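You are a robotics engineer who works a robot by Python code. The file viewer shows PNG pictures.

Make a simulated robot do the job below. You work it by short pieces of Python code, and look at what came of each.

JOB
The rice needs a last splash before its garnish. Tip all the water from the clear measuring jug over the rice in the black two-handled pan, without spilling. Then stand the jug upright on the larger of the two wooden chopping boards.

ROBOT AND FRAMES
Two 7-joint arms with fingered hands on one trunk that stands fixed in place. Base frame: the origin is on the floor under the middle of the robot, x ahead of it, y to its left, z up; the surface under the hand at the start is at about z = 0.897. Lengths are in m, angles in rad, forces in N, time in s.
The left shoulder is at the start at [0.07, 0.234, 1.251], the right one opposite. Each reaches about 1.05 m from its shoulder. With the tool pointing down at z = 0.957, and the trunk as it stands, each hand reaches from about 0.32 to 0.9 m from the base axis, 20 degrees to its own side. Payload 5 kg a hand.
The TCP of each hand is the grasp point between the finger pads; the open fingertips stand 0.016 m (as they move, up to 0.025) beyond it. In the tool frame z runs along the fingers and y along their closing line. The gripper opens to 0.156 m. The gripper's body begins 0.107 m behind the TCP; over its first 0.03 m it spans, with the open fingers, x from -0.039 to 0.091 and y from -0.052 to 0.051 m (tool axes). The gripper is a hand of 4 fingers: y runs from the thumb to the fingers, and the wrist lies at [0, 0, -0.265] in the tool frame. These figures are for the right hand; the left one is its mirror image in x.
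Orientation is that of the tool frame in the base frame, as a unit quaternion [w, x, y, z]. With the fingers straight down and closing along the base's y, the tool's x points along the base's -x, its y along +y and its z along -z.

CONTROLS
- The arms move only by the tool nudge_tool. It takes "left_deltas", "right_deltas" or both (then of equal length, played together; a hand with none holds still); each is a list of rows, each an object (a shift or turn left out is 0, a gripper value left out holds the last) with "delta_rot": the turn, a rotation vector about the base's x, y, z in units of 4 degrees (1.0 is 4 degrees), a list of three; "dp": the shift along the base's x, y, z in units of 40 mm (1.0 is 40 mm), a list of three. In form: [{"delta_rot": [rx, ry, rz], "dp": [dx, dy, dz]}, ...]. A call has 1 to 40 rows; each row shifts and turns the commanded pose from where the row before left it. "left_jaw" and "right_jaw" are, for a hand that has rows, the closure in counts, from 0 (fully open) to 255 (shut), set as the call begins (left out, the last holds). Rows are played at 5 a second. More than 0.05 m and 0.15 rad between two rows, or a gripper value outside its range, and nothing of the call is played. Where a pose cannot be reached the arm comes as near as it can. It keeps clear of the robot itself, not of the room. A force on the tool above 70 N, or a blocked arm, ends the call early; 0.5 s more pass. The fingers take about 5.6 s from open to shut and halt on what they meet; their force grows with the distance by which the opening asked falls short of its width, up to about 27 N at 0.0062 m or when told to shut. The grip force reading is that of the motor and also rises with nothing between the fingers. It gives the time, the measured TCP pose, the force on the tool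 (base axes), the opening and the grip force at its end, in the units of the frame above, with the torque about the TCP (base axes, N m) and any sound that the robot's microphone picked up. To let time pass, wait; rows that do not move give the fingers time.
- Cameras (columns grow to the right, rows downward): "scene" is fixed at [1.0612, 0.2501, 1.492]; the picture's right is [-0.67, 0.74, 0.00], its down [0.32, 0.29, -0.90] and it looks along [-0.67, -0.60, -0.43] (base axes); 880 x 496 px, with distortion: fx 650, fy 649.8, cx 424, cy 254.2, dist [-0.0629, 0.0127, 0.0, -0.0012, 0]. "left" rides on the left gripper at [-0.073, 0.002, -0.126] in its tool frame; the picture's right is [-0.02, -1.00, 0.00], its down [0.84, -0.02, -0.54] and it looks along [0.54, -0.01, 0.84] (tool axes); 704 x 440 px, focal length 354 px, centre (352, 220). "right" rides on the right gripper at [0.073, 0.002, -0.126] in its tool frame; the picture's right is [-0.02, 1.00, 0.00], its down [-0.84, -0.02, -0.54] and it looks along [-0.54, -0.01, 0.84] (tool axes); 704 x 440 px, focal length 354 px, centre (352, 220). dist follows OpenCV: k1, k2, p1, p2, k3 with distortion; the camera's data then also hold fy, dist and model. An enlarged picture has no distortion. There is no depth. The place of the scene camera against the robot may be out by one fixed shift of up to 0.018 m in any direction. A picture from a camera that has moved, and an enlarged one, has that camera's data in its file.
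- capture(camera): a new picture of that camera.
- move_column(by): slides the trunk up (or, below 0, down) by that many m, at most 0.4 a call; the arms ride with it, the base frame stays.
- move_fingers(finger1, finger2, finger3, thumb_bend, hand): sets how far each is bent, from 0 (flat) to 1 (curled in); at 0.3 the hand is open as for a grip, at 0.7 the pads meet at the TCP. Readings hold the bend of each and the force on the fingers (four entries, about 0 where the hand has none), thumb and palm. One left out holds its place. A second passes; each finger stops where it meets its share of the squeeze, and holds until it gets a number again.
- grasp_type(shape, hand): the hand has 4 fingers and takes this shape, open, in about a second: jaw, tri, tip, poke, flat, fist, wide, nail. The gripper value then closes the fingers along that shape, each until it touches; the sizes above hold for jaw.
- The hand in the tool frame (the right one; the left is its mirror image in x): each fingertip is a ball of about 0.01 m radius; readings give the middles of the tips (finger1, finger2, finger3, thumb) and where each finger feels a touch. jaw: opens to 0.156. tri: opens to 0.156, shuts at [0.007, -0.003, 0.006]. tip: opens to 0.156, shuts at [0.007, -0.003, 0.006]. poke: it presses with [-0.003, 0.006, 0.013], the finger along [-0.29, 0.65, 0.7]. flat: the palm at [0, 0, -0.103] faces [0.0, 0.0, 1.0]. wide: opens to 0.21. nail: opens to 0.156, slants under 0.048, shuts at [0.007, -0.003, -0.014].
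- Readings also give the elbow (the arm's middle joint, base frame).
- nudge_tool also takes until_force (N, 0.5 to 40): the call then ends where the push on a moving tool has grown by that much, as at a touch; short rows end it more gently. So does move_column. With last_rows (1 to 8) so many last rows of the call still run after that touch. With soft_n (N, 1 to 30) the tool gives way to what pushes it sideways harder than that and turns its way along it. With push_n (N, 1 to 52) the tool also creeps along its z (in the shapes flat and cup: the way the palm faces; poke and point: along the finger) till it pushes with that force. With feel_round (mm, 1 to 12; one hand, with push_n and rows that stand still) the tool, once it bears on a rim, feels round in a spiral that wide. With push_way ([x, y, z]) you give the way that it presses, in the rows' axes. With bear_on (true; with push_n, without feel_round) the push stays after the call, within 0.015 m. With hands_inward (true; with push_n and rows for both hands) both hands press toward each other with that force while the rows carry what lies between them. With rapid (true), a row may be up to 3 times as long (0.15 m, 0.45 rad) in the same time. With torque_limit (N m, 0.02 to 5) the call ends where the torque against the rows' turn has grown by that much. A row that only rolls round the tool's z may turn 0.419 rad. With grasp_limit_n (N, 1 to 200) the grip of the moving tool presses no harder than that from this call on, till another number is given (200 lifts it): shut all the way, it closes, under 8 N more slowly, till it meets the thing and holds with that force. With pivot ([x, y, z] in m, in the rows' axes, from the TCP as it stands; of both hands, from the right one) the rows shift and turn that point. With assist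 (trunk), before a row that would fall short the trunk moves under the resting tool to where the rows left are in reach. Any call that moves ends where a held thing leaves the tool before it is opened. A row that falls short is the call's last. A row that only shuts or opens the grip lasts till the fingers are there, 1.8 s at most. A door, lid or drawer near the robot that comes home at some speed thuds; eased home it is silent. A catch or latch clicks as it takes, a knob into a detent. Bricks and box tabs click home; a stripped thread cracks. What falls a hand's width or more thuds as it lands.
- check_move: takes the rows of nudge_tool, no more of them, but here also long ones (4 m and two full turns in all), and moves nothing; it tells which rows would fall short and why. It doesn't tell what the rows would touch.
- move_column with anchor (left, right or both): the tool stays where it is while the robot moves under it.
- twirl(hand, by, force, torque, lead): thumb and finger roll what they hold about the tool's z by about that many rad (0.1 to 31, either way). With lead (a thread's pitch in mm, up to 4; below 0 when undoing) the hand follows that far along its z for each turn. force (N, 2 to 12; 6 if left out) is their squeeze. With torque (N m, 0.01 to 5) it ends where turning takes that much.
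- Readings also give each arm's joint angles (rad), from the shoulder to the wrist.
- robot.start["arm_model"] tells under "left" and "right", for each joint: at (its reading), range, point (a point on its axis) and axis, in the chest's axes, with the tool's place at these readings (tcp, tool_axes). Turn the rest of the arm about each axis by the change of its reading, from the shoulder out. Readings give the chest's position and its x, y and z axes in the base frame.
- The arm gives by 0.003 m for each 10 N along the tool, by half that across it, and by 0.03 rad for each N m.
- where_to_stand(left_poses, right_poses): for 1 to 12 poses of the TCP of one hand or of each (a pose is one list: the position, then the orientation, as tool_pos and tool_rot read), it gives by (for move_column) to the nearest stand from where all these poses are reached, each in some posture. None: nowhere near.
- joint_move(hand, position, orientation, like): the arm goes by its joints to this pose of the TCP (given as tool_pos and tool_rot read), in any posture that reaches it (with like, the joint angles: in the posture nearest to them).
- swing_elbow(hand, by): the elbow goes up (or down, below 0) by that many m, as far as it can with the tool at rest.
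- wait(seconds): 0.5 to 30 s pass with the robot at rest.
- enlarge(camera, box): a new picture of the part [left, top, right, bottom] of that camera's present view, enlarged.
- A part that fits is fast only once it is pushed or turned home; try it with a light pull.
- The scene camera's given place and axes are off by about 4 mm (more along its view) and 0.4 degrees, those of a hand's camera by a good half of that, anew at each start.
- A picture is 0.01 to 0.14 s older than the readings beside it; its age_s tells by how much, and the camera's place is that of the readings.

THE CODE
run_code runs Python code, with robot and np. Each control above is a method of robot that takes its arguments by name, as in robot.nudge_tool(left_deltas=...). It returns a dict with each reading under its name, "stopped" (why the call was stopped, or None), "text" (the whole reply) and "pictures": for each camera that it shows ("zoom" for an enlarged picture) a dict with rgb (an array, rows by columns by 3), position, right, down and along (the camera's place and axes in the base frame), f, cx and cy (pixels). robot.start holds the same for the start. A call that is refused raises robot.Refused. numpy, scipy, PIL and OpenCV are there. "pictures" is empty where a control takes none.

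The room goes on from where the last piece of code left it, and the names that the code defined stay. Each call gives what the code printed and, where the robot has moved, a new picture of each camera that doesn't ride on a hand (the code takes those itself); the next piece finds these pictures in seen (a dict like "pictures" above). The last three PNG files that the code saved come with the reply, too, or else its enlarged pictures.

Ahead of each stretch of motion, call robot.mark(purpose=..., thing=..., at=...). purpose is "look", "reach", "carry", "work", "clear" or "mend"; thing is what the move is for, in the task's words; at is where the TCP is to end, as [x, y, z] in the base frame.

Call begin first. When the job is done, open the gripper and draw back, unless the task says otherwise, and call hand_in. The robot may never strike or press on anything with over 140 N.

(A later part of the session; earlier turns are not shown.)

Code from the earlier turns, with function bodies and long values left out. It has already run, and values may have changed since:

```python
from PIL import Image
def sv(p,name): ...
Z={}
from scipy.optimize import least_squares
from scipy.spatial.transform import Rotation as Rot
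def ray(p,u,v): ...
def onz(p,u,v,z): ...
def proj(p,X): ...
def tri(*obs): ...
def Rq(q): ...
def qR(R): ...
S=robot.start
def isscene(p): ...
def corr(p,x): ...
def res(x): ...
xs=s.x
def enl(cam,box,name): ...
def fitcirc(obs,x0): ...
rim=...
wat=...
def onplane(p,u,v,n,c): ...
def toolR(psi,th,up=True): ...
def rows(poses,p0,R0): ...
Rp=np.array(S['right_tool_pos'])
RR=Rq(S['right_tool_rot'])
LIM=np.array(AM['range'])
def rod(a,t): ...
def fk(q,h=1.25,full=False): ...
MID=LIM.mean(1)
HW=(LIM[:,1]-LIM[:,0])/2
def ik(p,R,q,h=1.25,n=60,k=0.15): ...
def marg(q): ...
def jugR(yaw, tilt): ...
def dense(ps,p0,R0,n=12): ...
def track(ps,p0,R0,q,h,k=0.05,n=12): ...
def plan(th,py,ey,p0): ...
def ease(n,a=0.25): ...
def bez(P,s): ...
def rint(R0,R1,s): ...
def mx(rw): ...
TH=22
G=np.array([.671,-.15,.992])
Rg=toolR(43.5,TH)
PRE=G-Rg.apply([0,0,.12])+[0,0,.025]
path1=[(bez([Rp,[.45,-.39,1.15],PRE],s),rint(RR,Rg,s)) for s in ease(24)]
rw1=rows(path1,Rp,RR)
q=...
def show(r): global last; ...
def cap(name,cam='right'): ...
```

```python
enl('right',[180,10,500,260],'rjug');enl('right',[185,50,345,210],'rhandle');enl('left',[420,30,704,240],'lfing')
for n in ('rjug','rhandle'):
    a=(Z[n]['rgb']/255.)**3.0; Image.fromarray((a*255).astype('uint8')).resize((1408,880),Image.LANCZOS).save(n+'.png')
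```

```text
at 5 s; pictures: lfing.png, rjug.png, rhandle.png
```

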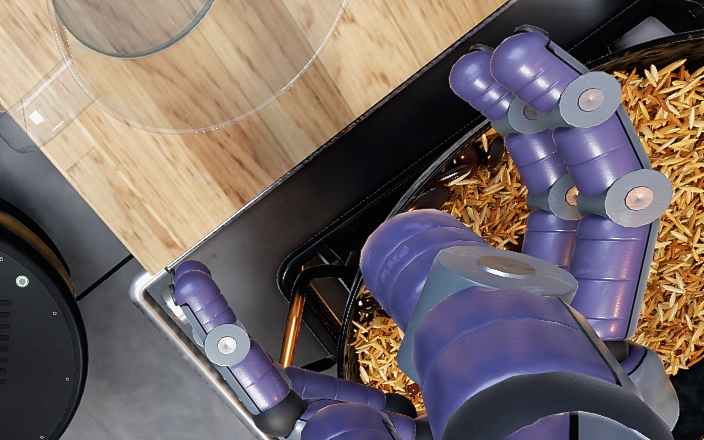

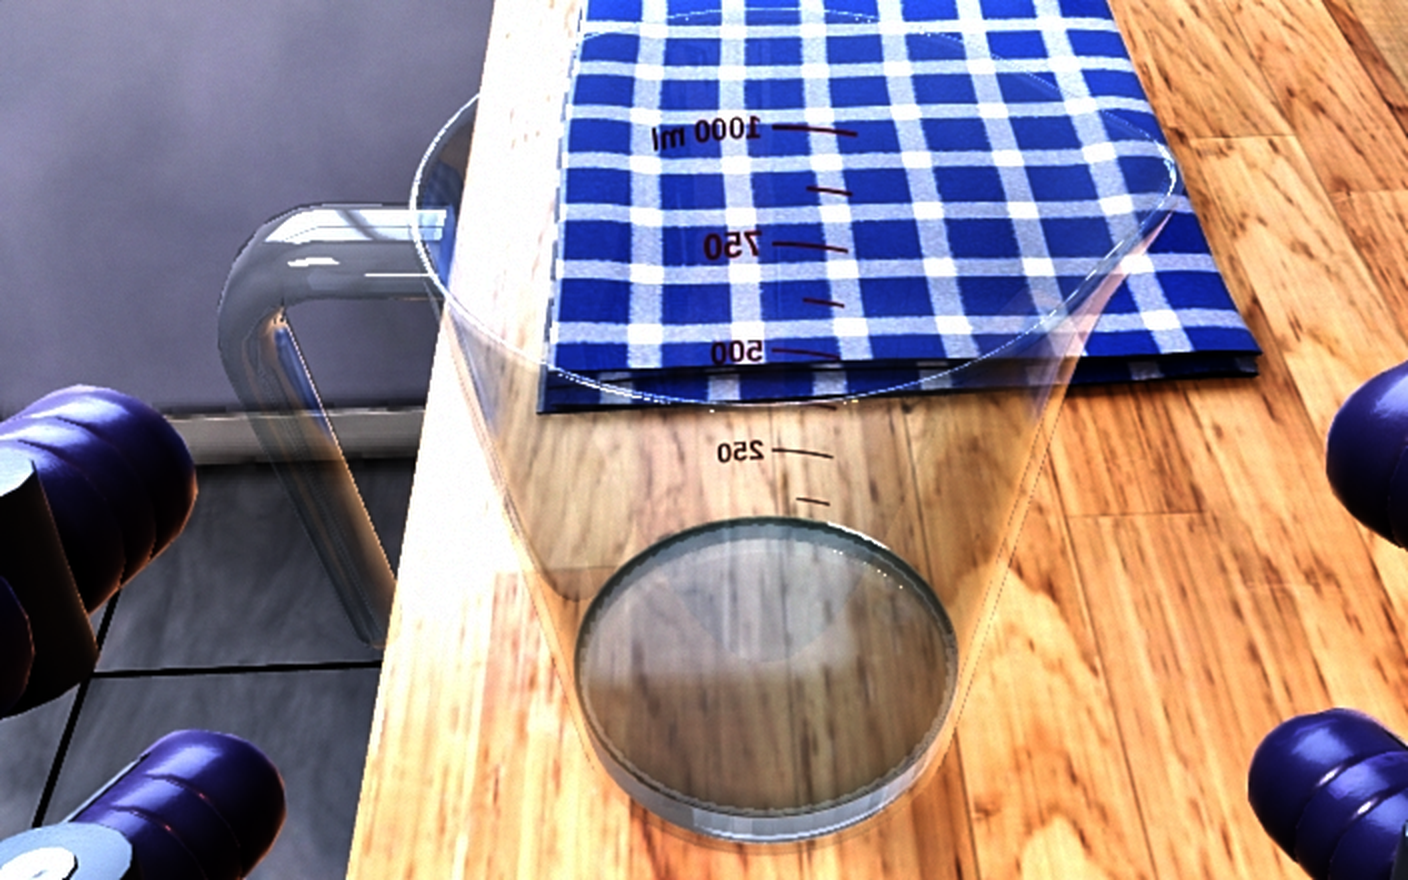

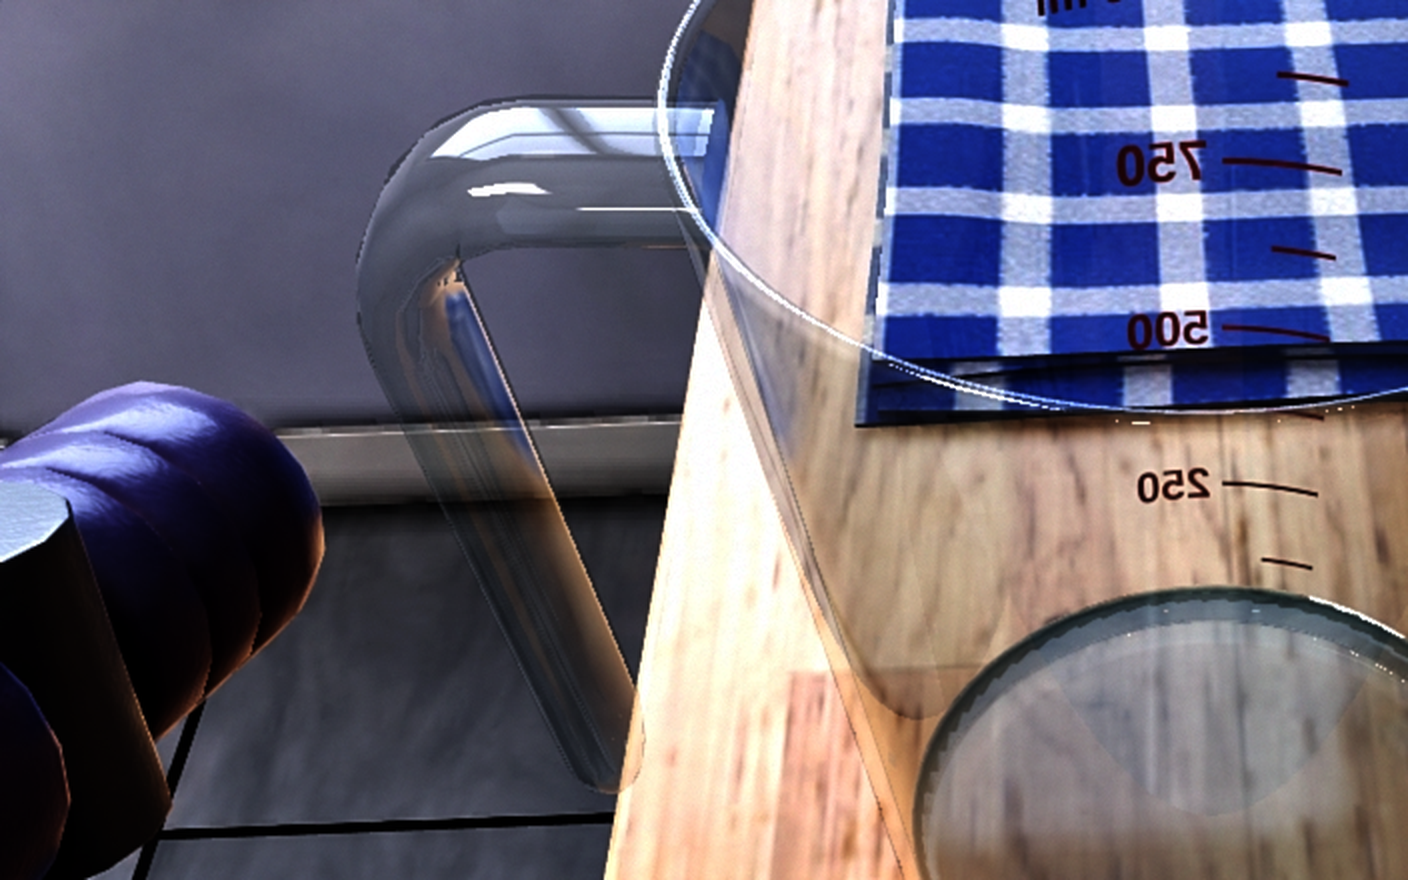

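```python
H=lambda n,L:[(n,u/2,v/2) for u,v in L]
rimR=H('rjug',[(409,215),(440,130),(478,93),(435,288),(550,368),(760,407),(920,385),(770,8),(660,14),(880,17)])
print('rim',fitcirc(rim+rimR+rimR,[.67,-.15,1.05,.06]))
watR=H('rjug',[(765,516),(575,660),(958,660),(765,818),(625,565),(905,563),(630,770),(905,770)])
print('water',fitcirc(wat+watR,[.67,-.15,.92,.05]))
print('1000',tri(('sbase',408,252),('rjug',773/2,127/2)),'500',tri(('sbase',415,444),('rjug',773/2,350/2)))
print('corner',tri(('shandle',455,129),('lcorner',241,246),('r1',213,409)),tri(('lcorner',241,246),('r1',213,409)),tri(('shandle',455,129),('r1',213,409)))
print('spout',tri(('jug',171,182),('rjug',1177/2,178/2)))
print('handle end',tri(('shandle',497,410),('ljug',110,198),('rhandle',610/2,775/2)))
for z in (1.048,1.053):
    s=least_squares(lambda x:[np.linalg.norm(onz(n,u,v,z)[:2]-x[:2])-x[2] for n,u,v in rimR],[.67,-.15,.06]);print(z,s.x)
Tp=np.array(last['right_tool_pos']);TR=Rq(last['right_tool_rot'])
xt=TR.apply([1,0,0])
for n,u,v,x in [('lfing',590,99,.034),('lfing',621,97,.034),('lfing',639,198,.035),('lfing',227,345,.034),('lfing',520,62,.022),('lfing',192,280,.022),('r1',114,146,.034),('r1',148,256,-.010),('r1',566,250,-.010),('r1',610,134,.034),('r1',168,146,.022),('r1',199,237,-.022),('r1',515,231,-.022),('r1',544,138,.022)]:
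    print(n,u,v,TR.inv().apply(onplane(n,u,v,xt,Tp+xt*x)-Tp))
fw=np.array([np.cos(np.radians(43.5)),np.sin(np.radians(43.5)),0]);lf=np.array([-fw[1],fw[0],0])
for nm,n,u,v,off in [('hin','rhandle',465,285,.008),('hin','rhandle',540,462,.008),('hin','rhandle',635,685,.008),('hout','rhandle',385,380,-.008),('hout','rhandle',570,765,-.008),('hunder','rhandle',560,247,-.008),('bodyL','rjug',447,330,-.01),('bodyL','rjug',505,505,-.01),('bodyL','rjug',565,690,-.01),('bodyR','rjug',1065,400,-.01),('bodyR','rjug',1020,550,-.01),('bodyR','rjug',965,705,-.01)]:
    X=onplane(n,u/2,v/2,fw,G+fw*off);print(nm,round((X-G)@lf,4),round(X[2],4))
print('base near',[ (onz('rjug',765/2,854/2,z)-G)@fw for z in (.897,.905,.91)])
```

```text
rim (array([ 0.6744, -0.1491,  1.0575,  0.0599]), array([-1.6, -0.7, -3. , -0.6, -0.4, -1.7, -0.6, -0.9,  2.1,  2.5, -1.2,
        0.4,  1.8,  2.1,  2.1, -0.2, -0.9, -1. , -0.9, -0.6, -0.5,  0.5,
        1.1,  0.1,  1.2,  0.9, -0.9, -1. , -0.9, -0.6, -0.5,  0.5,  1.1,
        0.1,  1.2,  0.9]))
water (array([ 0.673 , -0.1497,  0.9285,  0.0489]), array([-0.1, -2.7,  1.5, -1.6,  0.3,  0.8, -1.1,  1.2, -0.8, -0.1,  1.3,
        0.6, -1.9,  2. ,  0.4, -1.1,  1.6, -1.8,  1.4]))
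1000 (array([ 0.7186, -0.1111,  1.034 ]), [0.0018, 0.0018]) 500 (array([ 0.7153, -0.1137,  0.9796]), [0.002, 0.002])
corner (array([ 0.4827, -0.1925,  0.9102]), [0.0014, 0.0009, 0.0012]) (array([ 0.4827, -0.1926,  0.9078]), [0.0003, 0.0003]) (array([ 0.4824, -0.1929,  0.9105]), [0.0012, 0.0012])
spout (array([ 0.7233, -0.2012,  1.0549]), [0.002, 0.002])
handle end (array([ 0.609 , -0.0797,  0.9387]), [0.0024, 0.0032, 0.0018])
1.048 [ 0.6873 -0.1391  0.0652]
1.053 [ 0.6811 -0.1448  0.0627]
lfing 590 99 [ 0.034   0.0742 -0.0187]
lfing 621 97 [ 0.034   0.0816 -0.0244]
lfing 639 198 [ 0.035   0.069  -0.0589]
lfing 227 345 [ 0.034  -0.0757 -0.0192]
lfing 520 62 [0.022  0.0682 0.0052]
lfing 192 280 [ 0.022  -0.0716  0.0112]
r1 114 146 [ 0.034  -0.077  -0.0171]
r1 148 256 [-0.01   -0.0801 -0.0187]
r1 566 250 [-0.01    0.0797 -0.0198]
r1 610 134 [ 0.034   0.0819 -0.0166]
r1 168 146 [ 0.022  -0.0767  0.0139]
r1 199 237 [-0.022  -0.074   0.0104]
r1 515 231 [-0.022   0.0748  0.0103]
r1 544 138 [0.022  0.0777 0.0131]
hin 0.0902 1.026
hin 0.089 0.9973
hin 0.0872 0.9522
hout 0.0972 1.0244
hout 0.0946 0.952
hunder 0.0708 1.0424
bodyL 0.054 1.0369
bodyL 0.0512 0.9936
bodyL 0.0474 0.9299
bodyR -0.0608 1.0182
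bodyR -0.0588 0.9771
bodyR -0.0538 0.9206
base near [np.float64(-0.03921244498328598), np.float64(-0.043815985292612235), np.float64(-0.046693197985941064)]
at 5 s; pictures: none, as the robot has not moved
```

```python
JC=np.array([.674,-.150,.909]); G=np.array([.6726,-.1514,.992]); Y0=-46.5
Rel=jugR(Y0,0).inv()*Rg
tj=jugR(Y0,0).inv().apply(G-JC)   # TCP in jug frame (origin base centre)
LIP=np.array([.072,0,.147]);PAN=np.array([.505,-.433,0])
def from_base(b,yaw,tilt=0): J=jugR(yaw,tilt);return (np.array(b)+J.apply(tj),J*Rel)
def from_lip(l,yaw,tilt): J=jugR(yaw,tilt);return (np.array(l)+J.apply(tj-LIP),J*Rel)
def ik2(p,R,q,h,n=5,k=.03):
    q=np.array(q,float);M=R.as_matrix()
    for it in range(n):
        pp,RRm,ps,ax=fk(q,h,True)
        e=np.r_[p-pp,0.3*Rot.from_matrix(M@RRm.T).as_rotvec()]
        J=np.r_[np.cross(ax,pp-ps).T,0.3*ax.T];w=np.ones(7)
        for _ in range(2):
            Jw=J*w;Ji=Jw.T@np.linalg.inv(Jw@Jw.T+1e-4*np.eye(6))
            g=-((q-MID)/HW)**7/HW*(k if it<n-2 else 0)
            dq=Ji@e+(np.eye(7)-Ji@J)@g;dq*=min(1,.3/np.abs(dq).max())
            bad=(q+dq>LIM[:,1])|(q+dq<LIM[:,0])
            if not bad.any():break
            w[bad]=0
        q=np.clip(q+dq,LIM[:,0],LIM[:,1])
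    return q,np.linalg.norm(e)
def keyplan(py,ey,B=(.211,-.75)):
    d=np.array([np.cos(np.radians(py)),np.sin(np.radians(py)),0]);L=PAN-.02*d
    ps=[(G,Rg),(G+[0,0,.12],Rg),from_lip(L-.03*d+[0,0,1.13],py,30),from_lip(L+[0,0,1.07],py,62),from_lip(L+[0,0,1.04],py,108),from_lip(L+[0,0,1.10],py,50),from_base([.38,-.62,1.04],(py+ey)/2),from_base([*B,1.03],ey),from_base([*B,.953],ey)]
    ps.append((ps[-1][0]-ps[-1][1].apply([0,0,.11]),ps[-1][1]));return ps
qn=np.array(last['right_joint angles'])
for h in (1.35,1.45,1.53):
    q1=qn.copy()
    for hh in np.linspace(1.25,h,15): q1,e=ik2(PRE,Rg,q1,hh)
    print('h',h,np.round(q1,2))
    for py,ey in ((-46,-120),(-60,-125),(-75,-130)):
        q=q1.copy();out=[];E=0
        for i,(p,R) in enumerate(dense(keyplan(py,ey),PRE,Rg,10)):
            q,e=ik2(p,R,q,h);E=max(E,e)
            if i%10==9: out.append('%d:%.2f%s'%(marg(q).argmin()+1,marg(q).min(),'!' if E>.003 else ''));E=0
            if i==49: qp=q.copy()
        print('  ',py,ey,out,np.round(qp,2),np.round(q,2))
```

```text
h 1.35 [ 1.4   1.66 -1.99  2.32  0.92  0.05  1.79]
   -46 -120 ['3:0.27!', '5:0.02!', '2:0.06!', '5:0.26', '5:0.03', '2:0.14', '2:0.00!', '5:0.00!', '4:0.27!', '4:0.15'] [ 2.31  2.2  -2.39  1.82  2.83 -1.34  1.77] [ 0.05  2.37 -1.98  2.37  1.78  1.41  1.66]
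   -60 -125 ['3:0.27!', '5:0.02!', '4:0.00!', '5:0.03', '5:0.01', '2:0.11', '5:0.00!', '2:0.06!', '4:0.23', '4:0.07'] [ 2.16  2.32 -2.31  2.    2.85 -1.06  1.71] [-0.2   2.34 -1.79  2.44  1.99  1.53  1.67]
   -75 -130 ['3:0.27!', '5:0.02!', '5:0.00!', '5:0.01!', '5:0.05', '5:0.01', '4:0.08!', '2:0.04!', '4:0.19', '4:0.00'] [ 2.11  2.46 -2.3   2.19  2.82 -0.75  1.67] [-0.19  2.37 -1.74  2.51  2.11  1.5   1.64]
h 1.45 [ 1.55  1.49 -2.29  2.18  1.47  0.21  1.23]
   -46 -120 ['3:0.40', '3:0.28', '5:0.01!', '5:0.02', '5:0.00!', '3:0.21!', '2:0.02', '2:0.01!', '2:0.24', '2:0.12'] [ 2.16  2.14 -2.43  1.79  2.86 -1.27  1.58] [ 0.87  2.44 -2.39  2.21  1.55  0.96  1.46]
   -60 -125 ['3:0.40', '3:0.28', '4:0.13', '7:0.04', '1:0.00!', '2:0.06!', '2:0.20', '4:0.28', '4:0.42', '4:0.25'] [-1.15  2.57 -0.45  2.06  1.49  2.01  2.91] [-0.48  2.02 -1.48  2.26  2.16  1.66  1.6 ]
   -75 -130 ['3:0.40', '3:0.28', '4:0.02', '5:0.09', '5:0.01', '4:0.13', '2:0.05', '2:0.03', '2:0.26', '2:0.12'] [ 2.23  2.44 -2.55  1.97  2.85 -0.84  1.45] [ 0.85  2.44 -2.33  2.35  1.88  0.98  1.25]
h 1.53 [ 1.4   1.3  -2.32  2.01  1.48  0.42  1.22]
   -46 -120 ['3:0.41', '3:0.46', '3:0.32', '7:0.01!', '1:0.08!', '1:0.32!', '4:0.48', '4:0.47', '4:0.65', '6:0.40'] [-1.07  2.14 -0.51  1.98  1.11  1.57  2.83] [-0.38  1.79 -1.55  2.03  2.06  1.61  1.54]
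   -60 -125 ['3:0.41', '3:0.46', '4:0.27', '7:0.18', '1:0.03!', '1:0.30!', '4:0.38', '4:0.43', '5:0.61', '6:0.39'] [-1.12  2.03 -0.37  2.01  1.27  1.5   2.88] [-0.5   1.81 -1.39  2.09  2.19  1.62  1.52]
   -75 -130 ['3:0.41', '3:0.46', '4:0.13', '4:0.39', '3:0.00!', '3:0.11!', '2:0.15', '2:0.04', '3:0.00', '3:0.00'] [ 1.27  1.5  -2.57  2.1   1.33  1.26  2.86] [ 1.15  2.34 -2.56  2.18  1.85  0.98  1.18]
at 5 s; pictures: none, as the robot has not moved
```

```python
def swing(q,p,R,h,zt):
    for i in range(400):
        pp,_,ps,ax=fk(q,h,True)
        if ps[3][2]<=zt: break
        J=np.r_[np.cross(ax,pp-ps).T,0.3*ax.T];n=np.linalg.svd(J)[2][-1]
        if fk(q+.01*n,h,True)[2][3][2]>ps[3][2]: n=-n
        q,e=ik2(p,R,q+.03*n,h,2,0)
    return q
def evalp(q1,h,opts,k=.03):
    for py,ey in opts:
        q=q1.copy();out=[];E=0
        for i,(p,R) in enumerate(dense(keyplan(py,ey),PRE,Rg,10)):
            q,e=ik2(p,R,q,h,5,k);E=max(E,e)
            if i%10==9: out.append('%d:%.2f%s'%(marg(q).argmin()+1,marg(q).min(),'!' if E>.003 else ''));E=0
            if i==49: qp=q.copy()
        print('    ',py,ey,' '.join(out),np.round(qp,2),np.round(q,2))
opts=((-55,-120),(-70,-130))
for dz in (.1,.2):
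    qa=swing(qn.copy(),PRE,Rg,1.25,1.297-dz);print('swing first',dz,np.round(qa,2),np.round(fk(qa,1.25,True)[2][3],2))
    for h in (1.45,1.53):
        q1=qa.copy()
        for hh in np.linspace(1.25,h,15): q1,e=ik2(PRE,Rg,q1,hh,5,.01)
        print('  h',h,np.round(q1,2),np.round(fk(q1,h,True)[2][3],2));evalp(q1,h,opts)
q1=qn.copy();h=1.53
for hh in np.linspace(1.25,h,15): q1,e=ik2(PRE,Rg,q1,hh,5,.01)
print('raise first',np.round(q1,2),np.round(fk(q1,h,True)[2][3],2))
for zt in (1.3,1.22):
    qa=swing(q1,PRE,Rg,h,zt);print('  ',np.round(qa,2));evalp(qa,h,opts)
```

```text
swing first 0.1 [ 1.02  1.76 -1.47  2.27 -0.16  0.18  3.  ] [ 0.04 -0.58  1.27]
  h 1.45 [ 1.8   1.46 -2.55  2.18  1.5   0.24  1.22] [ 0.13 -0.58  1.44]
     -55 -120 3:0.25 3:0.20 4:0.20 7:0.04 1:0.00! 2:0.07! 2:0.22 4:0.32 4:0.47 4:0.32 [-1.15  2.55 -0.63  2.16  1.37  2.01  2.87] [-0.47  2.   -1.54  2.19  2.05  1.67  1.61]
     -70 -130 3:0.25 3:0.20 4:0.05 5:0.07 3:0.01 3:0.15 2:0.00 2:0.03! 2:0.26 2:0.12 [ 2.26  2.4  -2.55  1.92  2.82 -0.93  1.5 ] [ 0.86  2.45 -2.33  2.35  1.87  0.98  1.25]
  h 1.53 [ 1.6   1.23 -2.54  2.01  1.55  0.49  1.21] [ 0.21 -0.56  1.51]
     -55 -120 3:0.28 3:0.34 3:0.27 7:0.07 1:0.03! 1:0.33! 4:0.43 4:0.47 6:0.64 6:0.39 [-1.12  2.1  -0.42  2.    1.23  1.55  2.86] [-0.46  1.79 -1.47  2.02  2.08  1.62  1.55]
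     -70 -130 3:0.28 3:0.34 4:0.16 3:0.36 1:0.01! 4:0.31! 4:0.32 4:0.40 5:0.49 4:0.37 [-1.14  2.11 -0.34  2.1   1.52  1.54  2.86] [-0.54  1.82 -1.3   2.14  2.3   1.62  1.5 ]
swing first 0.2 [ 1.02  1.76 -1.47  2.27 -0.16  0.18  3.  ] [ 0.04 -0.58  1.27]
  h 1.45 [ 1.8   1.46 -2.55  2.18  1.5   0.24  1.22] [ 0.13 -0.58  1.44]
     -55 -120 3:0.25 3:0.20 4:0.20 7:0.04 1:0.00! 2:0.07! 2:0.22 4:0.32 4:0.47 4:0.32 [-1.15  2.55 -0.63  2.16  1.37  2.01  2.87] [-0.47  2.   -1.54  2.19  2.05  1.67  1.61]
     -70 -130 3:0.25 3:0.20 4:0.05 5:0.07 3:0.01 3:0.15 2:0.00 2:0.03! 2:0.26 2:0.12 [ 2.26  2.4  -2.55  1.92  2.82 -0.93  1.5 ] [ 0.86  2.45 -2.33  2.35  1.87  0.98  1.25]
  h 1.53 [ 1.6   1.23 -2.54  2.01  1.55  0.49  1.21] [ 0.21 -0.56  1.51]
     -55 -120 3:0.28 3:0.34 3:0.27 7:0.07 1:0.03! 1:0.33! 4:0.43 4:0.47 6:0.64 6:0.39 [-1.12  2.1  -0.42  2.    1.23  1.55  2.86] [-0.46  1.79 -1.47  2.02  2.08  1.62  1.55]
     -70 -130 3:0.28 3:0.34 4:0.16 3:0.36 1:0.01! 4:0.31! 4:0.32 4:0.40 5:0.49 4:0.37 [-1.14  2.11 -0.34  2.1   1.52  1.54  2.86] [-0.54  1.82 -1.3   2.14  2.3   1.62  1.5 ]
raise first [ 1.44  1.29 -2.36  2.01  1.5   0.43  1.22] [ 0.19 -0.56  1.49]
   [-0.34  0.87 -0.27  1.71 -0.82  0.42  2.94]
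     -55 -120 7:0.13 7:0.03 7:0.04! 7:0.00! 1:0.03! 1:0.33! 4:0.43 4:0.47 6:0.64 6:0.39 [-1.12  2.1  -0.42  2.    1.23  1.55  2.86] [-0.46  1.79 -1.47  2.02  2.08  1.62  1.55]
     -70 -130 7:0.13 7:0.03 1:0.03 7:0.01 1:0.02! 4:0.31! 4:0.32 4:0.40 5:0.49 4:0.37 [-1.13  1.84 -0.25  2.04  1.32  1.37  2.9 ] [-0.54  1.82 -1.3   2.14  2.3   1.62  1.5 ]
   [-0.35  0.81 -0.22  1.7  -0.92  0.46  3.  ]
     -55 -120 7:0.09 7:0.03 7:0.04! 7:0.00! 1:0.03! 1:0.33! 4:0.43 4:0.47 6:0.64 6:0.39 [-1.12  2.1  -0.42  2.    1.23  1.55  2.86] [-0.46  1.79 -1.47  2.02  2.08  1.62  1.55]
     -70 -130 7:0.09 7:0.03 1:0.03 7:0.00 1:0.02! 4:0.31! 4:0.32 4:0.40 5:0.49 4:0.37 [-1.13  1.84 -0.25  2.04  1.32  1.37  2.9 ] [-0.54  1.82 -1.3   2.14  2.3   1.62  1.5 ]
at 5 s; pictures: none, as the robot has not moved
```

```python
robot.mark(purpose='reach',thing='clear measuring jug',at=[float(a) for a in G])
r=robot.move_column(by=0.28,anchor='right');show(r);print(r['text'][:300])
hc=r['chest position'][2];qn=np.array(r['right_joint angles'])
Tp=np.array(r['right_tool_pos']);TR=Rq(r['right_tool_rot'])
opts=((-46,-120),(-55,-120),(-65,-125),(-75,-130),(-85,-130))
evalp(qn,hc,opts)
for py,ey in opts:
    print(py,ey,robot.check_move(right_deltas=rows(dense(keyplan(py,ey),Tp,TR,4),Tp,TR))['text'].split('\n')[0])
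cap('r2')
```

```text
stopped None
time 7.8
right_tool_pos [0.591, -0.2271, 1.0616]
right_tool_rot [-0.206, 0.768, 0.309, 0.522]
right_wrist_force [-0.3, 0.5, -0.6]
right_torque [-0.03, -0.01, 0.01]
right_finger_gap 0.1225
right_grip_force 0.0
right_shape jaw
right_bend [0.38, 0.38, 0.38, 0.39]
right_finger forces [0.0, 0.0, 0.0, 0.1, 0.0, 0.0]
right_fingertips [[0.0221, 0.0718, 0.0062], [-0.0217, 0.0721, 0.0056], [-0.0223, -0.0725, 0.0067], [0.022, -0.0723, 0.0062]]
right_joint angles [1.339, 1.677, -1.923, 2.328, 0.815, 0.052, 1.904]
right_elbow [0.0602, -0.5849, 1.3282]
right hand out of reach, approached as far as the arm can row 1
chest position [0.0004, -0.0009, 1.3364]
time: 7.8
left_tool_pos: [0.6141, -0.0586, 1.3422]
left_tool_rot: [-0.001, -0.001, 1.0, 0.0]
left_wrist_force: [-1.0, 0.4, -0.1]
left_torque: [0.02, -0.02, 0.01]
left_finger_gap: 0.156
left_grip_force: 0.2
left_shape: jaw
left_bend: [0.3, 0.3, 0.3, 0.3]
left_finger forces: [0.0, 0.0, 0.0, 0.0, 0.0, 
     -46 -120 3:0.30! 5:0.05! 2:0.05! 5:0.26 5:0.03 2:0.13 5:0.00! 5:0.00! 4:0.25! 4:0.13 [ 2.3   2.21 -2.35  1.84  2.83 -1.33  1.8 ] [-0.05  2.39 -1.93  2.38  1.8   1.46  1.69]
     -55 -120 3:0.30! 5:0.05! 4:0.02! 5:0.03 5:0.02 2:0.11 5:0.00! 5:0.00! 2:0.20! 2:0.10 [ 2.2   2.28 -2.29  1.96  2.84 -1.15  1.77] [ 0.17  2.47 -2.04  2.39  1.7   1.3   1.67]
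     -65 -125 3:0.30! 5:0.05! 7:0.03! 7:0.02! 6:0.02! 4:0.01! 2:0.09! 2:0.03! 4:0.22 4:0.06 [-0.96  2.48 -0.64  2.31  1.44  1.99  2.88] [-0.39  2.35 -1.69  2.45  2.05  1.63  1.74]
     -75 -130 3:0.30! 5:0.05! 5:0.00! 5:0.03! 5:0.02 5:0.00 4:0.09! 4:0.11! 4:0.18 4:0.01 [ 2.08  2.44 -2.26  2.21  2.85 -0.74  1.68] [-0.95  2.38 -1.26  2.5   2.42  1.88  1.93]
     -85 -130 3:0.30! 5:0.05! 5:0.00! 4:0.00! 5:0.00 5:0.00! 4:0.12! 4:0.11! 4:0.17 4:0.01 [ 2.06  2.51 -2.3   2.31  2.86 -0.52  1.6 ] [-0.79  2.37 -1.37  2.51  2.34  1.81  1.86]
-46 -120 right hand would fall short: row 1, 2, 3, 4, 5, 6, 7, 8, 28, 29, 30, 31, 32, 33, 34, 35, 36, 37, 38, 39, 40 (row 1: the arm can't take that pose from this posture; short by 0.018 m and 0.0 rad; another posture of the arm reaches the last pose; with assist the robot looks for a place from which the rows are in reach)
-55 -120 right hand would fall short: row 1, 2, 3, 4, 5, 6, 7, 8, 18, 19, 20, 21, 22, 29, 30, 31 (row 1: the arm can't take that pose from this posture; short by 0.018 m and 0.0 rad; another posture of the arm reaches the last pose; with assist the robot looks for a place from which the rows are in reach)
-65 -125 right hand would fall short: row 1, 2, 3, 4, 5, 6, 7, 8, 9, 10, 11, 12, 13, 14, 15, 16, 17, 26, 40 (row 1: the arm can't take that pose from this posture; short by 0.018 m and 0.0 rad; another posture of the arm reaches the last pose; with assist the robot looks for a place from which the rows are in reach)
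-75 -130 right hand would fall short: row 1, 2, 3, 4, 5, 6, 7, 8, 11, 12, 13, 14, 15, 16, 17, 18, 19, 20, 21, 22, 23, 24, 25, 26, 27, 28, 29, 30, 31, 32, 33, 34, 35, 36, 37, 38, 39, 40 (row 1: the arm can't take that pose from this posture; short by 0.018 m and 0.0 rad; another posture of the arm reaches the last pose; with assist the robot looks for a place from which the rows are in reach)
-85 -130 right hand would fall short: row 1, 2, 3, 4, 5, 6, 7, 8, 11, 12, 13, 14, 15, 16, 17, 18, 19, 20, 21, 22, 23, 24, 25, 26, 27, 28, 29, 30, 31, 32, 33, 34, 35, 36, 37, 38, 39, 40 (row 1: the arm can't take that pose from this posture; short by 0.018 m and 0.0 rad; another posture of the arm reaches the last pose; with assist the robot looks for a place from which the rows are in reach)
at 8 s; pictures: scene, r2.png
```

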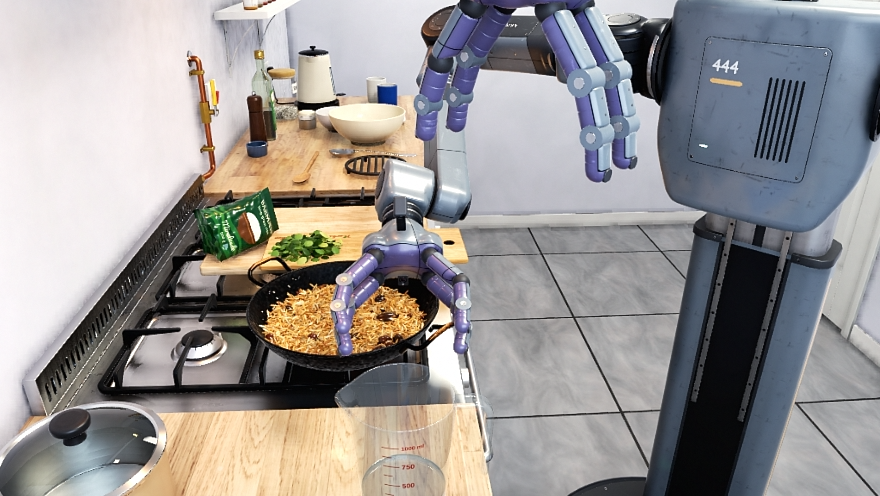

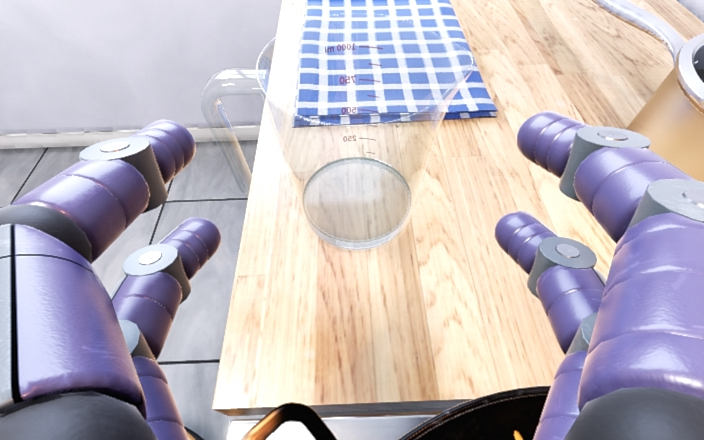

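```python
def manifold(q,p,R,h,sgn,N=260):
    out=[];n0=None
    for i in range(N):
        pp,_,ps,ax=fk(q,h,True)
        J=np.r_[np.cross(ax,pp-ps).T,0.3*ax.T];n=np.linalg.svd(J)[2][-1]
        if n0 is None: n=n*np.sign(n[0])*sgn
        elif n@n0<0:n=-n
        n0=n;q,e=ik2(p,R,q+.03*n,h,2,0);out.append((q,ps[3],np.linalg.svd(J)[1][-1]))
        if marg(q).min()<.01:break
    return out
for sg in (1,-1):
    print('dir',sg)
    for q,el,sv_ in manifold(qn,PRE,Rg,hc,sg)[::12]: print(np.round(q,2),np.round(el,2),round(sv_,3))
qd,e=ik(PRE,Rg,[-.4,.5,.1,2.3,1.5,-.8,.6],hc);print('down',qd,e)
fam=manifold(qd,PRE,Rg,hc,-1)[::-1]+manifold(qd,PRE,Rg,hc,1)
TIPS=np.array(last['right_fingertips'])
def dev(qa,qb,h):
    D=[]
    for s in np.linspace(0,1,21):
        p,M=fk(qa+(qb-qa)*s,h);D.append(p+TIPS@M.T)
    D=np.array(D);D=D-D[0];return np.round([(D@fw).max(),(D@fw).min(),np.abs(D@lf).max(),D[...,2].min(),D[...,2].max()],3)
for q,el,sv_ in fam[::8]: print(np.round(q,2),np.round(el,2),round(sv_,3),dev(qn,q,hc))
```

```text
dir 1
[ 1.3   1.68 -1.89  2.32  0.76  0.06  1.97] [ 0.06 -0.59  1.33] 0.01
[ 1.45  1.68 -2.06  2.3   0.55  0.08  2.15] [ 0.06 -0.59  1.32] 0.014
[ 1.62  1.68 -2.24  2.27  0.36  0.1   2.32] [ 0.06 -0.59  1.32] 0.018
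[ 1.8   1.69 -2.41  2.24  0.17  0.12  2.49] [ 0.06 -0.58  1.31] 0.022
dir -1
[ 1.27  1.68 -1.86  2.33  0.79  0.06  1.93] [ 0.06 -0.59  1.33] 0.01
[ 1.09  1.68 -1.66  2.34  0.98  0.05  1.78] [ 0.06 -0.59  1.34] 0.008
[ 0.93  1.68 -1.48  2.36  1.18  0.04  1.61] [ 0.07 -0.59  1.34] 0.006
[ 0.75  1.69 -1.27  2.37  1.36  0.04  1.46] [ 0.07 -0.59  1.35] 0.005
[ 0.52  1.7  -1.04  2.37  1.47  0.05  1.37] [ 0.08 -0.59  1.36] 0.006
[ 0.27  1.73 -0.79  2.37  1.54  0.09  1.34] [ 0.08 -0.58  1.37] 0.01
[ 0.02  1.79 -0.56  2.37  1.58  0.15  1.33] [ 0.1  -0.58  1.39] 0.017
[-0.22  1.92 -0.37  2.37  1.64  0.28  1.35] [ 0.12 -0.57  1.43] 0.03
[-0.38  2.13 -0.27  2.37  1.71  0.47  1.4 ] [ 0.16 -0.54  1.49] 0.052
[-0.5   2.37 -0.24  2.37  1.79  0.69  1.46] [ 0.21 -0.49  1.54] 0.075
down [-0.3902  0.6073  0.2417  2.3634  1.2741 -0.8884  1.0029] 1.2526801797945726e-11
[-1.15  1.4   0.72  2.37  1.56 -0.15  1.2 ] [ 0.04 -0.58  1.3 ] 0.018 [ 0.054 -0.001  0.045 -0.003  0.005]
[-0.99  1.36  0.57  2.37  1.54 -0.19  1.19] [ 0.04 -0.58  1.28] 0.023 [ 0.06  -0.001  0.051 -0.003  0.006]
[-0.82  1.29  0.43  2.37  1.51 -0.26  1.18] [ 0.03 -0.57  1.25] 0.032 [ 0.071 -0.001  0.061 -0.004  0.007]
[-0.68  1.17  0.33  2.37  1.47 -0.37  1.15] [ 0.01 -0.56  1.21] 0.044 [ 0.089 -0.001  0.077 -0.005  0.012]
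[-0.58  1.03  0.27  2.37  1.42 -0.51  1.12] [ 0.   -0.54  1.17] 0.059 [ 0.111 -0.001  0.098 -0.006  0.022]
[-0.5   0.87  0.25  2.37  1.37 -0.65  1.08] [-0.01 -0.5   1.12] 0.074 [ 0.135 -0.001  0.121 -0.006  0.037]
[-0.43  0.71  0.24  2.36  1.31 -0.8   1.03] [-0.01 -0.46  1.08] 0.089 [ 0.158 -0.001  0.144 -0.006  0.058]
[-0.36  0.53  0.25  2.36  1.24 -0.96  0.98] [-0.01 -0.42  1.05] 0.101 [ 0.183 -0.001  0.168 -0.006  0.086]
[-0.3   0.36  0.26  2.36  1.18 -1.1   0.92] [ 0.   -0.37  1.02] 0.114 [ 0.204 -0.001  0.189 -0.005  0.115]
[-0.24  0.2   0.29  2.35  1.11 -1.24  0.87] [ 0.02 -0.32  1.  ] 0.125 [ 0.222 -0.001  0.207 -0.004  0.149]
[-0.18  0.05  0.32  2.35  1.03 -1.38  0.8 ] [ 0.04 -0.27  0.99] 0.134 [ 0.237 -0.001  0.223 -0.003  0.19 ]
[-0.11 -0.11  0.36  2.34  0.95 -1.5   0.73] [ 0.06 -0.21  0.98] 0.139 [ 0.25  -0.001  0.234 -0.002  0.235]
[-0.03 -0.25  0.41  2.33  0.86 -1.62  0.65] [ 0.09 -0.16  0.99] 0.14 [ 0.26  -0.001  0.245 -0.001  0.287]
[ 0.06 -0.38  0.47  2.32  0.76 -1.72  0.57] [ 0.12 -0.12  1.01] 0.139 [ 0.266 -0.001  0.252 -0.001  0.343]
at 8 s; pictures: none, as the robot has not moved
```

```python
def simq(path,q,h,pr=1,k=.01,sub=1):
    Q=[]
    for i,(p,R) in enumerate(path):
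        q0=q;q,e=ik2(p,R,q,h,12,k);Q.append(q)
        if pr and (i%pr==pr-1):
            pp,_,ps,ax=fk(q,h,True);J=np.r_[np.cross(ax,pp-ps).T,0.3*ax.T]
            print(i+1,np.round(p,3),np.round(q,2),round(e,4),'dq',round(np.abs(q-q0).max(),2),'sv',round(np.linalg.svd(J)[1][-1],3),np.round(ps[3],2))
    return Q
zt=Rg.apply([0,0,1])
def appr(n,c=.085): return [(bez([Tp,G-c*zt,G-.05*zt,G],s),rint(TR,Rg,min(1,2*s))) for s in ease(n)]
Q=simq(appr(16),qn,hc)
for n in (12,16,24,40):
    print(n,robot.check_move(right_deltas=rows(appr(n),Tp,TR))['text'].split('\n')[0])
for nm,d in (('fw',fw),('dn',[0,0,-1]),('zt',zt),('lf',lf),('rt',-lf),('up',[0,0,1])):
    ps=[(Tp+np.array(d)*.005*i,TR) for i in range(1,9)]
    print(nm,robot.check_move(right_deltas=rows(ps,Tp,TR))['text'].split('\n')[0],np.round(simq(ps,qn,hc,0)[-1],2))
```

```text
1 [ 0.592 -0.226  1.06 ] [ 1.33  1.67 -1.92  2.32  0.81  0.06  1.91] 0.0 dq 0.01 sv 0.01 [ 0.06 -0.59  1.33]
2 [ 0.595 -0.223  1.055] [ 1.46  1.66 -2.03  2.32  0.93  0.04  1.79] 0.0 dq 0.13 sv 0.007 [ 0.07 -0.59  1.32]
3 [ 0.6   -0.219  1.049] [ 1.8   1.65 -2.35  2.32  1.11 -0.    1.61] 0.0004 dq 0.34 sv 0.004 [ 0.07 -0.59  1.31]
4 [ 0.605 -0.214  1.042] [ 2.02  1.62 -2.56  2.3   1.22 -0.    1.52] 0.0032 dq 0.22 sv 0.003 [ 0.08 -0.59  1.31]
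5 [ 0.611 -0.209  1.036] [ 2.04  1.57 -2.55  2.28  1.6   0.    1.2 ] 0.0064 dq 0.38 sv 0.0 [ 0.1  -0.58  1.32]
6 [ 0.617 -0.204  1.03 ] [ 2.11  1.48 -2.52  2.2   2.57 -0.03  0.34] 0.0043 dq 0.98 sv 0.014 [ 0.13 -0.58  1.34]
7 [ 0.622 -0.199  1.025] [ 2.1   1.44 -2.52  2.19  2.58  0.    0.36] 0.0 dq 0.04 sv 0.02 [ 0.14 -0.58  1.35]
8 [ 0.628 -0.193  1.02 ] [ 1.97  1.41 -2.4   2.18  2.56  0.02  0.38] 0.0 dq 0.13 sv 0.021 [ 0.15 -0.58  1.34]
9 [ 0.634 -0.187  1.015] [ 1.88  1.39 -2.32  2.16  2.53  0.04  0.41] 0.0 dq 0.09 sv 0.022 [ 0.16 -0.57  1.34]
10 [ 0.641 -0.182  1.011] [ 1.82  1.36 -2.26  2.14  2.52  0.05  0.43] 0.0 dq 0.06 sv 0.024 [ 0.17 -0.57  1.34]
11 [ 0.647 -0.175  1.007] [ 1.77  1.33 -2.22  2.13  2.5   0.07  0.45] 0.0 dq 0.05 sv 0.026 [ 0.18 -0.57  1.34]
12 [ 0.654 -0.169  1.003] [ 1.73  1.3  -2.2   2.11  2.49  0.09  0.47] 0.0 dq 0.04 sv 0.029 [ 0.19 -0.56  1.34]
13 [ 0.661 -0.163  0.999] [ 1.7   1.26 -2.17  2.09  2.48  0.1   0.49] 0.0 dq 0.03 sv 0.031 [ 0.2  -0.56  1.34]
14 [ 0.667 -0.157  0.995] [ 1.68  1.24 -2.16  2.07  2.47  0.11  0.5 ] 0.0 dq 0.03 sv 0.033 [ 0.21 -0.56  1.33]
15 [ 0.671 -0.153  0.993] [ 1.67  1.22 -2.15  2.06  2.47  0.12  0.51] 0.0 dq 0.02 sv 0.035 [ 0.22 -0.55  1.33]
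16 [ 0.673 -0.151  0.992] [ 1.67  1.21 -2.15  2.05  2.47  0.13  0.52] 0.0 dq 0.01 sv 0.035 [ 0.22 -0.55  1.33]
12 right hand would fall short: row 3, 4, 5, 6, 7, 8 (row 3: joint 3 at its end (1 is at the shoulder); short by 0.006 m and 0.0 rad; another posture of the arm reaches the last pose; with assist the robot looks for a place from which the rows are in reach)
16 right hand would fall short: row 4, 5, 6, 7, 8, 9 (row 4: joint 3 at its end (1 is at the shoulder); short by 0.007 m and 0.0 rad; another posture of the arm reaches the last pose; with assist the robot looks for a place from which the rows are in reach)
24 right hand would fall short: row 6, 7, 8, 9, 10, 12 (row 6: joint 3 at its end (1 is at the shoulder); short by 0.007 m and 0.0 rad; another posture of the arm reaches the last pose; with assist the robot looks for a place from which the rows are in reach)
40 right hand would fall short: row 12, 14 (row 12: joint 3 at its end (1 is at the shoulder); short by 0.005 m and 0.017 rad; another posture of the arm reaches the last pose; with assist the robot looks for a place from which the rows are in reach)
fw every row is in reach [ 2.04  1.57 -2.56  2.29  1.02  0.    1.76]
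dn every row is in reach [ 1.63  1.63 -2.23  2.3   1.26  0.05  1.44]
zt right hand would fall short: row 5 (row 5: joint 3 at its end (1 is at the shoulder); short by 0.006 m and 0.0 rad; another posture of the arm reaches the last pose; with assist the robot looks for a place from which the rows are in reach) [ 1.8   1.55 -2.3   2.28  1.47  0.    1.34]
lf every row is in reach [ 1.97  1.77 -2.56  2.42  0.8  -0.07  1.82]
rt every row is in reach [ 1.04  1.64 -1.63  2.16  0.4   0.18  2.34]
up every row is in reach [ 0.94  1.72 -1.49  2.33  0.49  0.1   2.29]
at 8 s; pictures: scene
```

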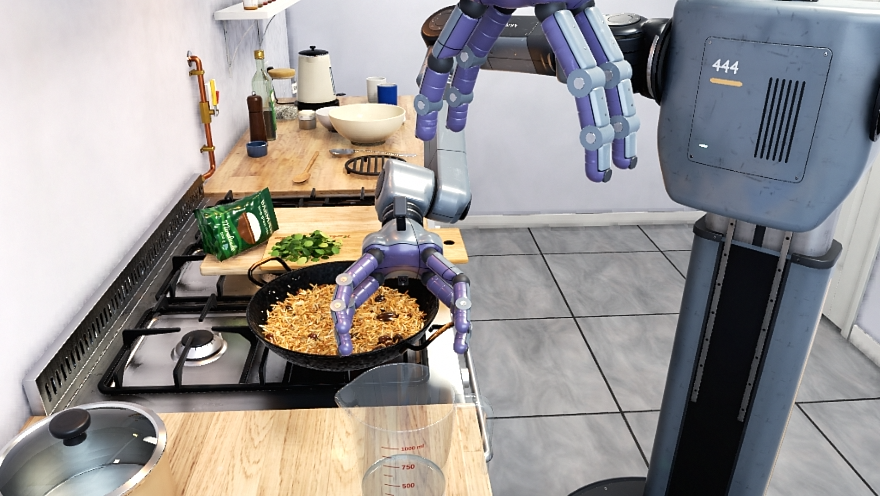

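```python
def jpath(qa,qb,h):
    for s in np.linspace(0,1,6):
        p,M=fk(qa+(qb-qa)*s,h);T=p+TIPS@M.T-JC*[1,1,0]
        print('      fw %.3f lat %.4f zlow %.3f zhi %.3f'%((T@fw).max(),(T@lf).mean(),T[:,2].min(),T[:,2].max()))
def dev2(qa,qb,h):
    D=np.array([(lambda p,M:p+TIPS@M.T)(*fk(qa+(qb-qa)*s,h)) for s in np.linspace(0,1,21)])
    D=D-(D[0]+(D[-1]-D[0])*np.linspace(0,1,21)[:,None,None]);return np.round([(D@fw).max(),np.abs(D@lf).max(),D[...,2].min(),D[...,2].max()],3)
for back in (.06,.04):
    P2=G-back*zt
    qd,e=ik(P2,Rg,[-.4,.5,.1,2.3,1.5,-.8,.6],hc);print('back',back,P2)
    for q,el,sv_ in manifold(qd,P2,Rg,hc,1)[::-1][::14]+manifold(qd,P2,Rg,hc,-1)[::8]: print(np.round(q,2),np.round(el,2),round(sv_,3),dev2(qn,q,hc))
```

```text
back 0.06 [ 0.6322 -0.1897  1.0145]
[ 0.05 -0.39  0.39  2.18  0.71 -1.56  0.5 ] [ 0.11 -0.11  1.01] 0.143 [0.257 0.236 0.    0.342]
[-0.08 -0.14  0.26  2.19  0.86 -1.38  0.66] [ 0.07 -0.2   0.99] 0.138 [ 0.241  0.22  -0.001  0.244]
[-0.16  0.13  0.16  2.21  0.99 -1.17  0.8 ] [ 0.04 -0.29  0.99] 0.123 [ 0.214  0.196 -0.004  0.163]
[-0.22  0.42  0.07  2.22  1.1  -0.94  0.93] [ 0.03 -0.39  1.02] 0.102 [ 0.178  0.161 -0.006  0.101]
[-0.25  0.63  0.01  2.22  1.16 -0.77  1.02] [ 0.03 -0.43  1.05] 0.089 [ 0.148  0.134 -0.007  0.066]
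[-0.26  0.79 -0.05  2.22  1.2  -0.63  1.1 ] [ 0.04 -0.48  1.08] 0.075 [ 0.123  0.11  -0.007  0.044]
[-0.25  0.95 -0.11  2.22  1.22 -0.49  1.18] [ 0.05 -0.51  1.12] 0.061 [ 0.097  0.086 -0.007  0.028]
[-0.22  1.1  -0.2   2.22  1.21 -0.35  1.28] [ 0.06 -0.54  1.16] 0.048 [ 0.071  0.063 -0.006  0.016]
[-0.16  1.22 -0.31  2.22  1.16 -0.24  1.4 ] [ 0.08 -0.56  1.2 ] 0.039 [ 0.051  0.045 -0.006  0.009]
[-0.09  1.29 -0.43  2.21  1.07 -0.16  1.53] [ 0.09 -0.57  1.22] 0.033 [ 0.038  0.034 -0.005  0.006]
[-0.01  1.34 -0.54  2.2   0.94 -0.11  1.67] [ 0.1  -0.57  1.24] 0.028 [ 0.029  0.027 -0.005  0.004]
[ 0.05  1.36 -0.63  2.19  0.8  -0.07  1.82] [ 0.1  -0.57  1.24] 0.026 [ 0.024  0.023 -0.005  0.003]
[ 0.1   1.37 -0.7   2.17  0.65 -0.04  1.98] [ 0.1  -0.57  1.25] 0.026 [ 0.021  0.02  -0.004  0.003]
[ 0.13  1.38 -0.74  2.15  0.48 -0.01  2.14] [ 0.11 -0.57  1.25] 0.026 [ 0.02   0.018 -0.004  0.003]
[ 0.14  1.37 -0.76  2.12  0.31  0.02  2.3 ] [ 0.11 -0.57  1.25] 0.028 [ 0.02   0.017 -0.003  0.004]
[ 0.13  1.37 -0.76  2.09  0.14  0.04  2.47] [ 0.11 -0.57  1.25] 0.031 [ 0.021  0.016 -0.002  0.006]
[ 0.11  1.36 -0.74  2.06 -0.03  0.06  2.63] [ 0.11 -0.57  1.24] 0.033 [ 0.023  0.016 -0.     0.009]
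[ 0.09  1.34 -0.7   2.04 -0.2   0.09  2.79] [ 0.1  -0.57  1.24] 0.037 [0.027 0.017 0.    0.013]
[ 0.05  1.32 -0.65  2.01 -0.36  0.12  2.94] [ 0.1  -0.57  1.23] 0.04 [0.032 0.02  0.    0.019]
back 0.04 [ 0.6457 -0.1769  1.007 ]
[ 0.06 -0.4   0.36  2.14  0.68 -1.52  0.49] [ 0.12 -0.11  1.01] 0.143 [0.254 0.231 0.    0.343]
[-0.06 -0.15  0.23  2.15  0.83 -1.35  0.65] [ 0.08 -0.19  0.99] 0.138 [ 0.237  0.215 -0.001  0.245]
[-0.14  0.12  0.12  2.17  0.96 -1.15  0.8 ] [ 0.05 -0.29  0.99] 0.122 [ 0.209  0.19  -0.004  0.163]
[-0.18  0.41  0.02  2.18  1.07 -0.92  0.94] [ 0.04 -0.38  1.02] 0.102 [ 0.172  0.156 -0.006  0.101]
[-0.19  0.62 -0.06  2.18  1.13 -0.75  1.04] [ 0.05 -0.43  1.04] 0.088 [ 0.142  0.128 -0.007  0.067]
[-0.19  0.78 -0.12  2.18  1.16 -0.62  1.13] [ 0.05 -0.47  1.08] 0.075 [ 0.117  0.104 -0.007  0.045]
[-0.17  0.93 -0.21  2.18  1.17 -0.48  1.22] [ 0.07 -0.51  1.11] 0.062 [ 0.091  0.081 -0.007  0.029]
[-0.12  1.07 -0.31  2.18  1.15 -0.36  1.32] [ 0.08 -0.53  1.15] 0.051 [ 0.068  0.06  -0.006  0.018]
[-0.04  1.17 -0.43  2.18  1.09 -0.26  1.44] [ 0.09 -0.55  1.18] 0.042 [ 0.05   0.044 -0.006  0.011]
[ 0.04  1.24 -0.55  2.17  1.   -0.19  1.57] [ 0.1  -0.56  1.2 ] 0.036 [ 0.037  0.033 -0.006  0.008]
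[ 0.12  1.28 -0.67  2.16  0.88 -0.13  1.71] [ 0.11 -0.56  1.22] 0.032 [ 0.029  0.026 -0.005  0.006]
[ 0.19  1.3  -0.76  2.14  0.74 -0.09  1.86] [ 0.12 -0.57  1.23] 0.03 [ 0.023  0.022 -0.005  0.004]
[ 0.25  1.32 -0.84  2.12  0.59 -0.06  2.01] [ 0.12 -0.57  1.23] 0.03 [ 0.02   0.018 -0.005  0.004]
[ 0.28  1.32 -0.89  2.1   0.43 -0.03  2.18] [ 0.12 -0.57  1.24] 0.03 [ 0.018  0.016 -0.004  0.004]
[ 0.3   1.32 -0.92  2.08  0.26 -0.    2.34] [ 0.12 -0.57  1.24] 0.032 [ 0.018  0.014 -0.003  0.005]
[ 0.3   1.32 -0.92  2.05  0.09  0.03  2.51] [ 0.12 -0.57  1.24] 0.033 [ 0.018  0.013 -0.002  0.007]
[ 0.28  1.31 -0.9   2.02 -0.07  0.05  2.67] [ 0.12 -0.57  1.23] 0.036 [ 0.02   0.012 -0.     0.01 ]
[ 0.26  1.3  -0.87  1.99 -0.24  0.08  2.83] [ 0.12 -0.57  1.23] 0.038 [0.023 0.013 0.    0.014]
[ 0.22  1.29 -0.82  1.96 -0.41  0.1   2.99] [ 0.12 -0.56  1.22] 0.04 [0.028 0.015 0.    0.02 ]
at 8 s; pictures: none, as the robot has not moved
```

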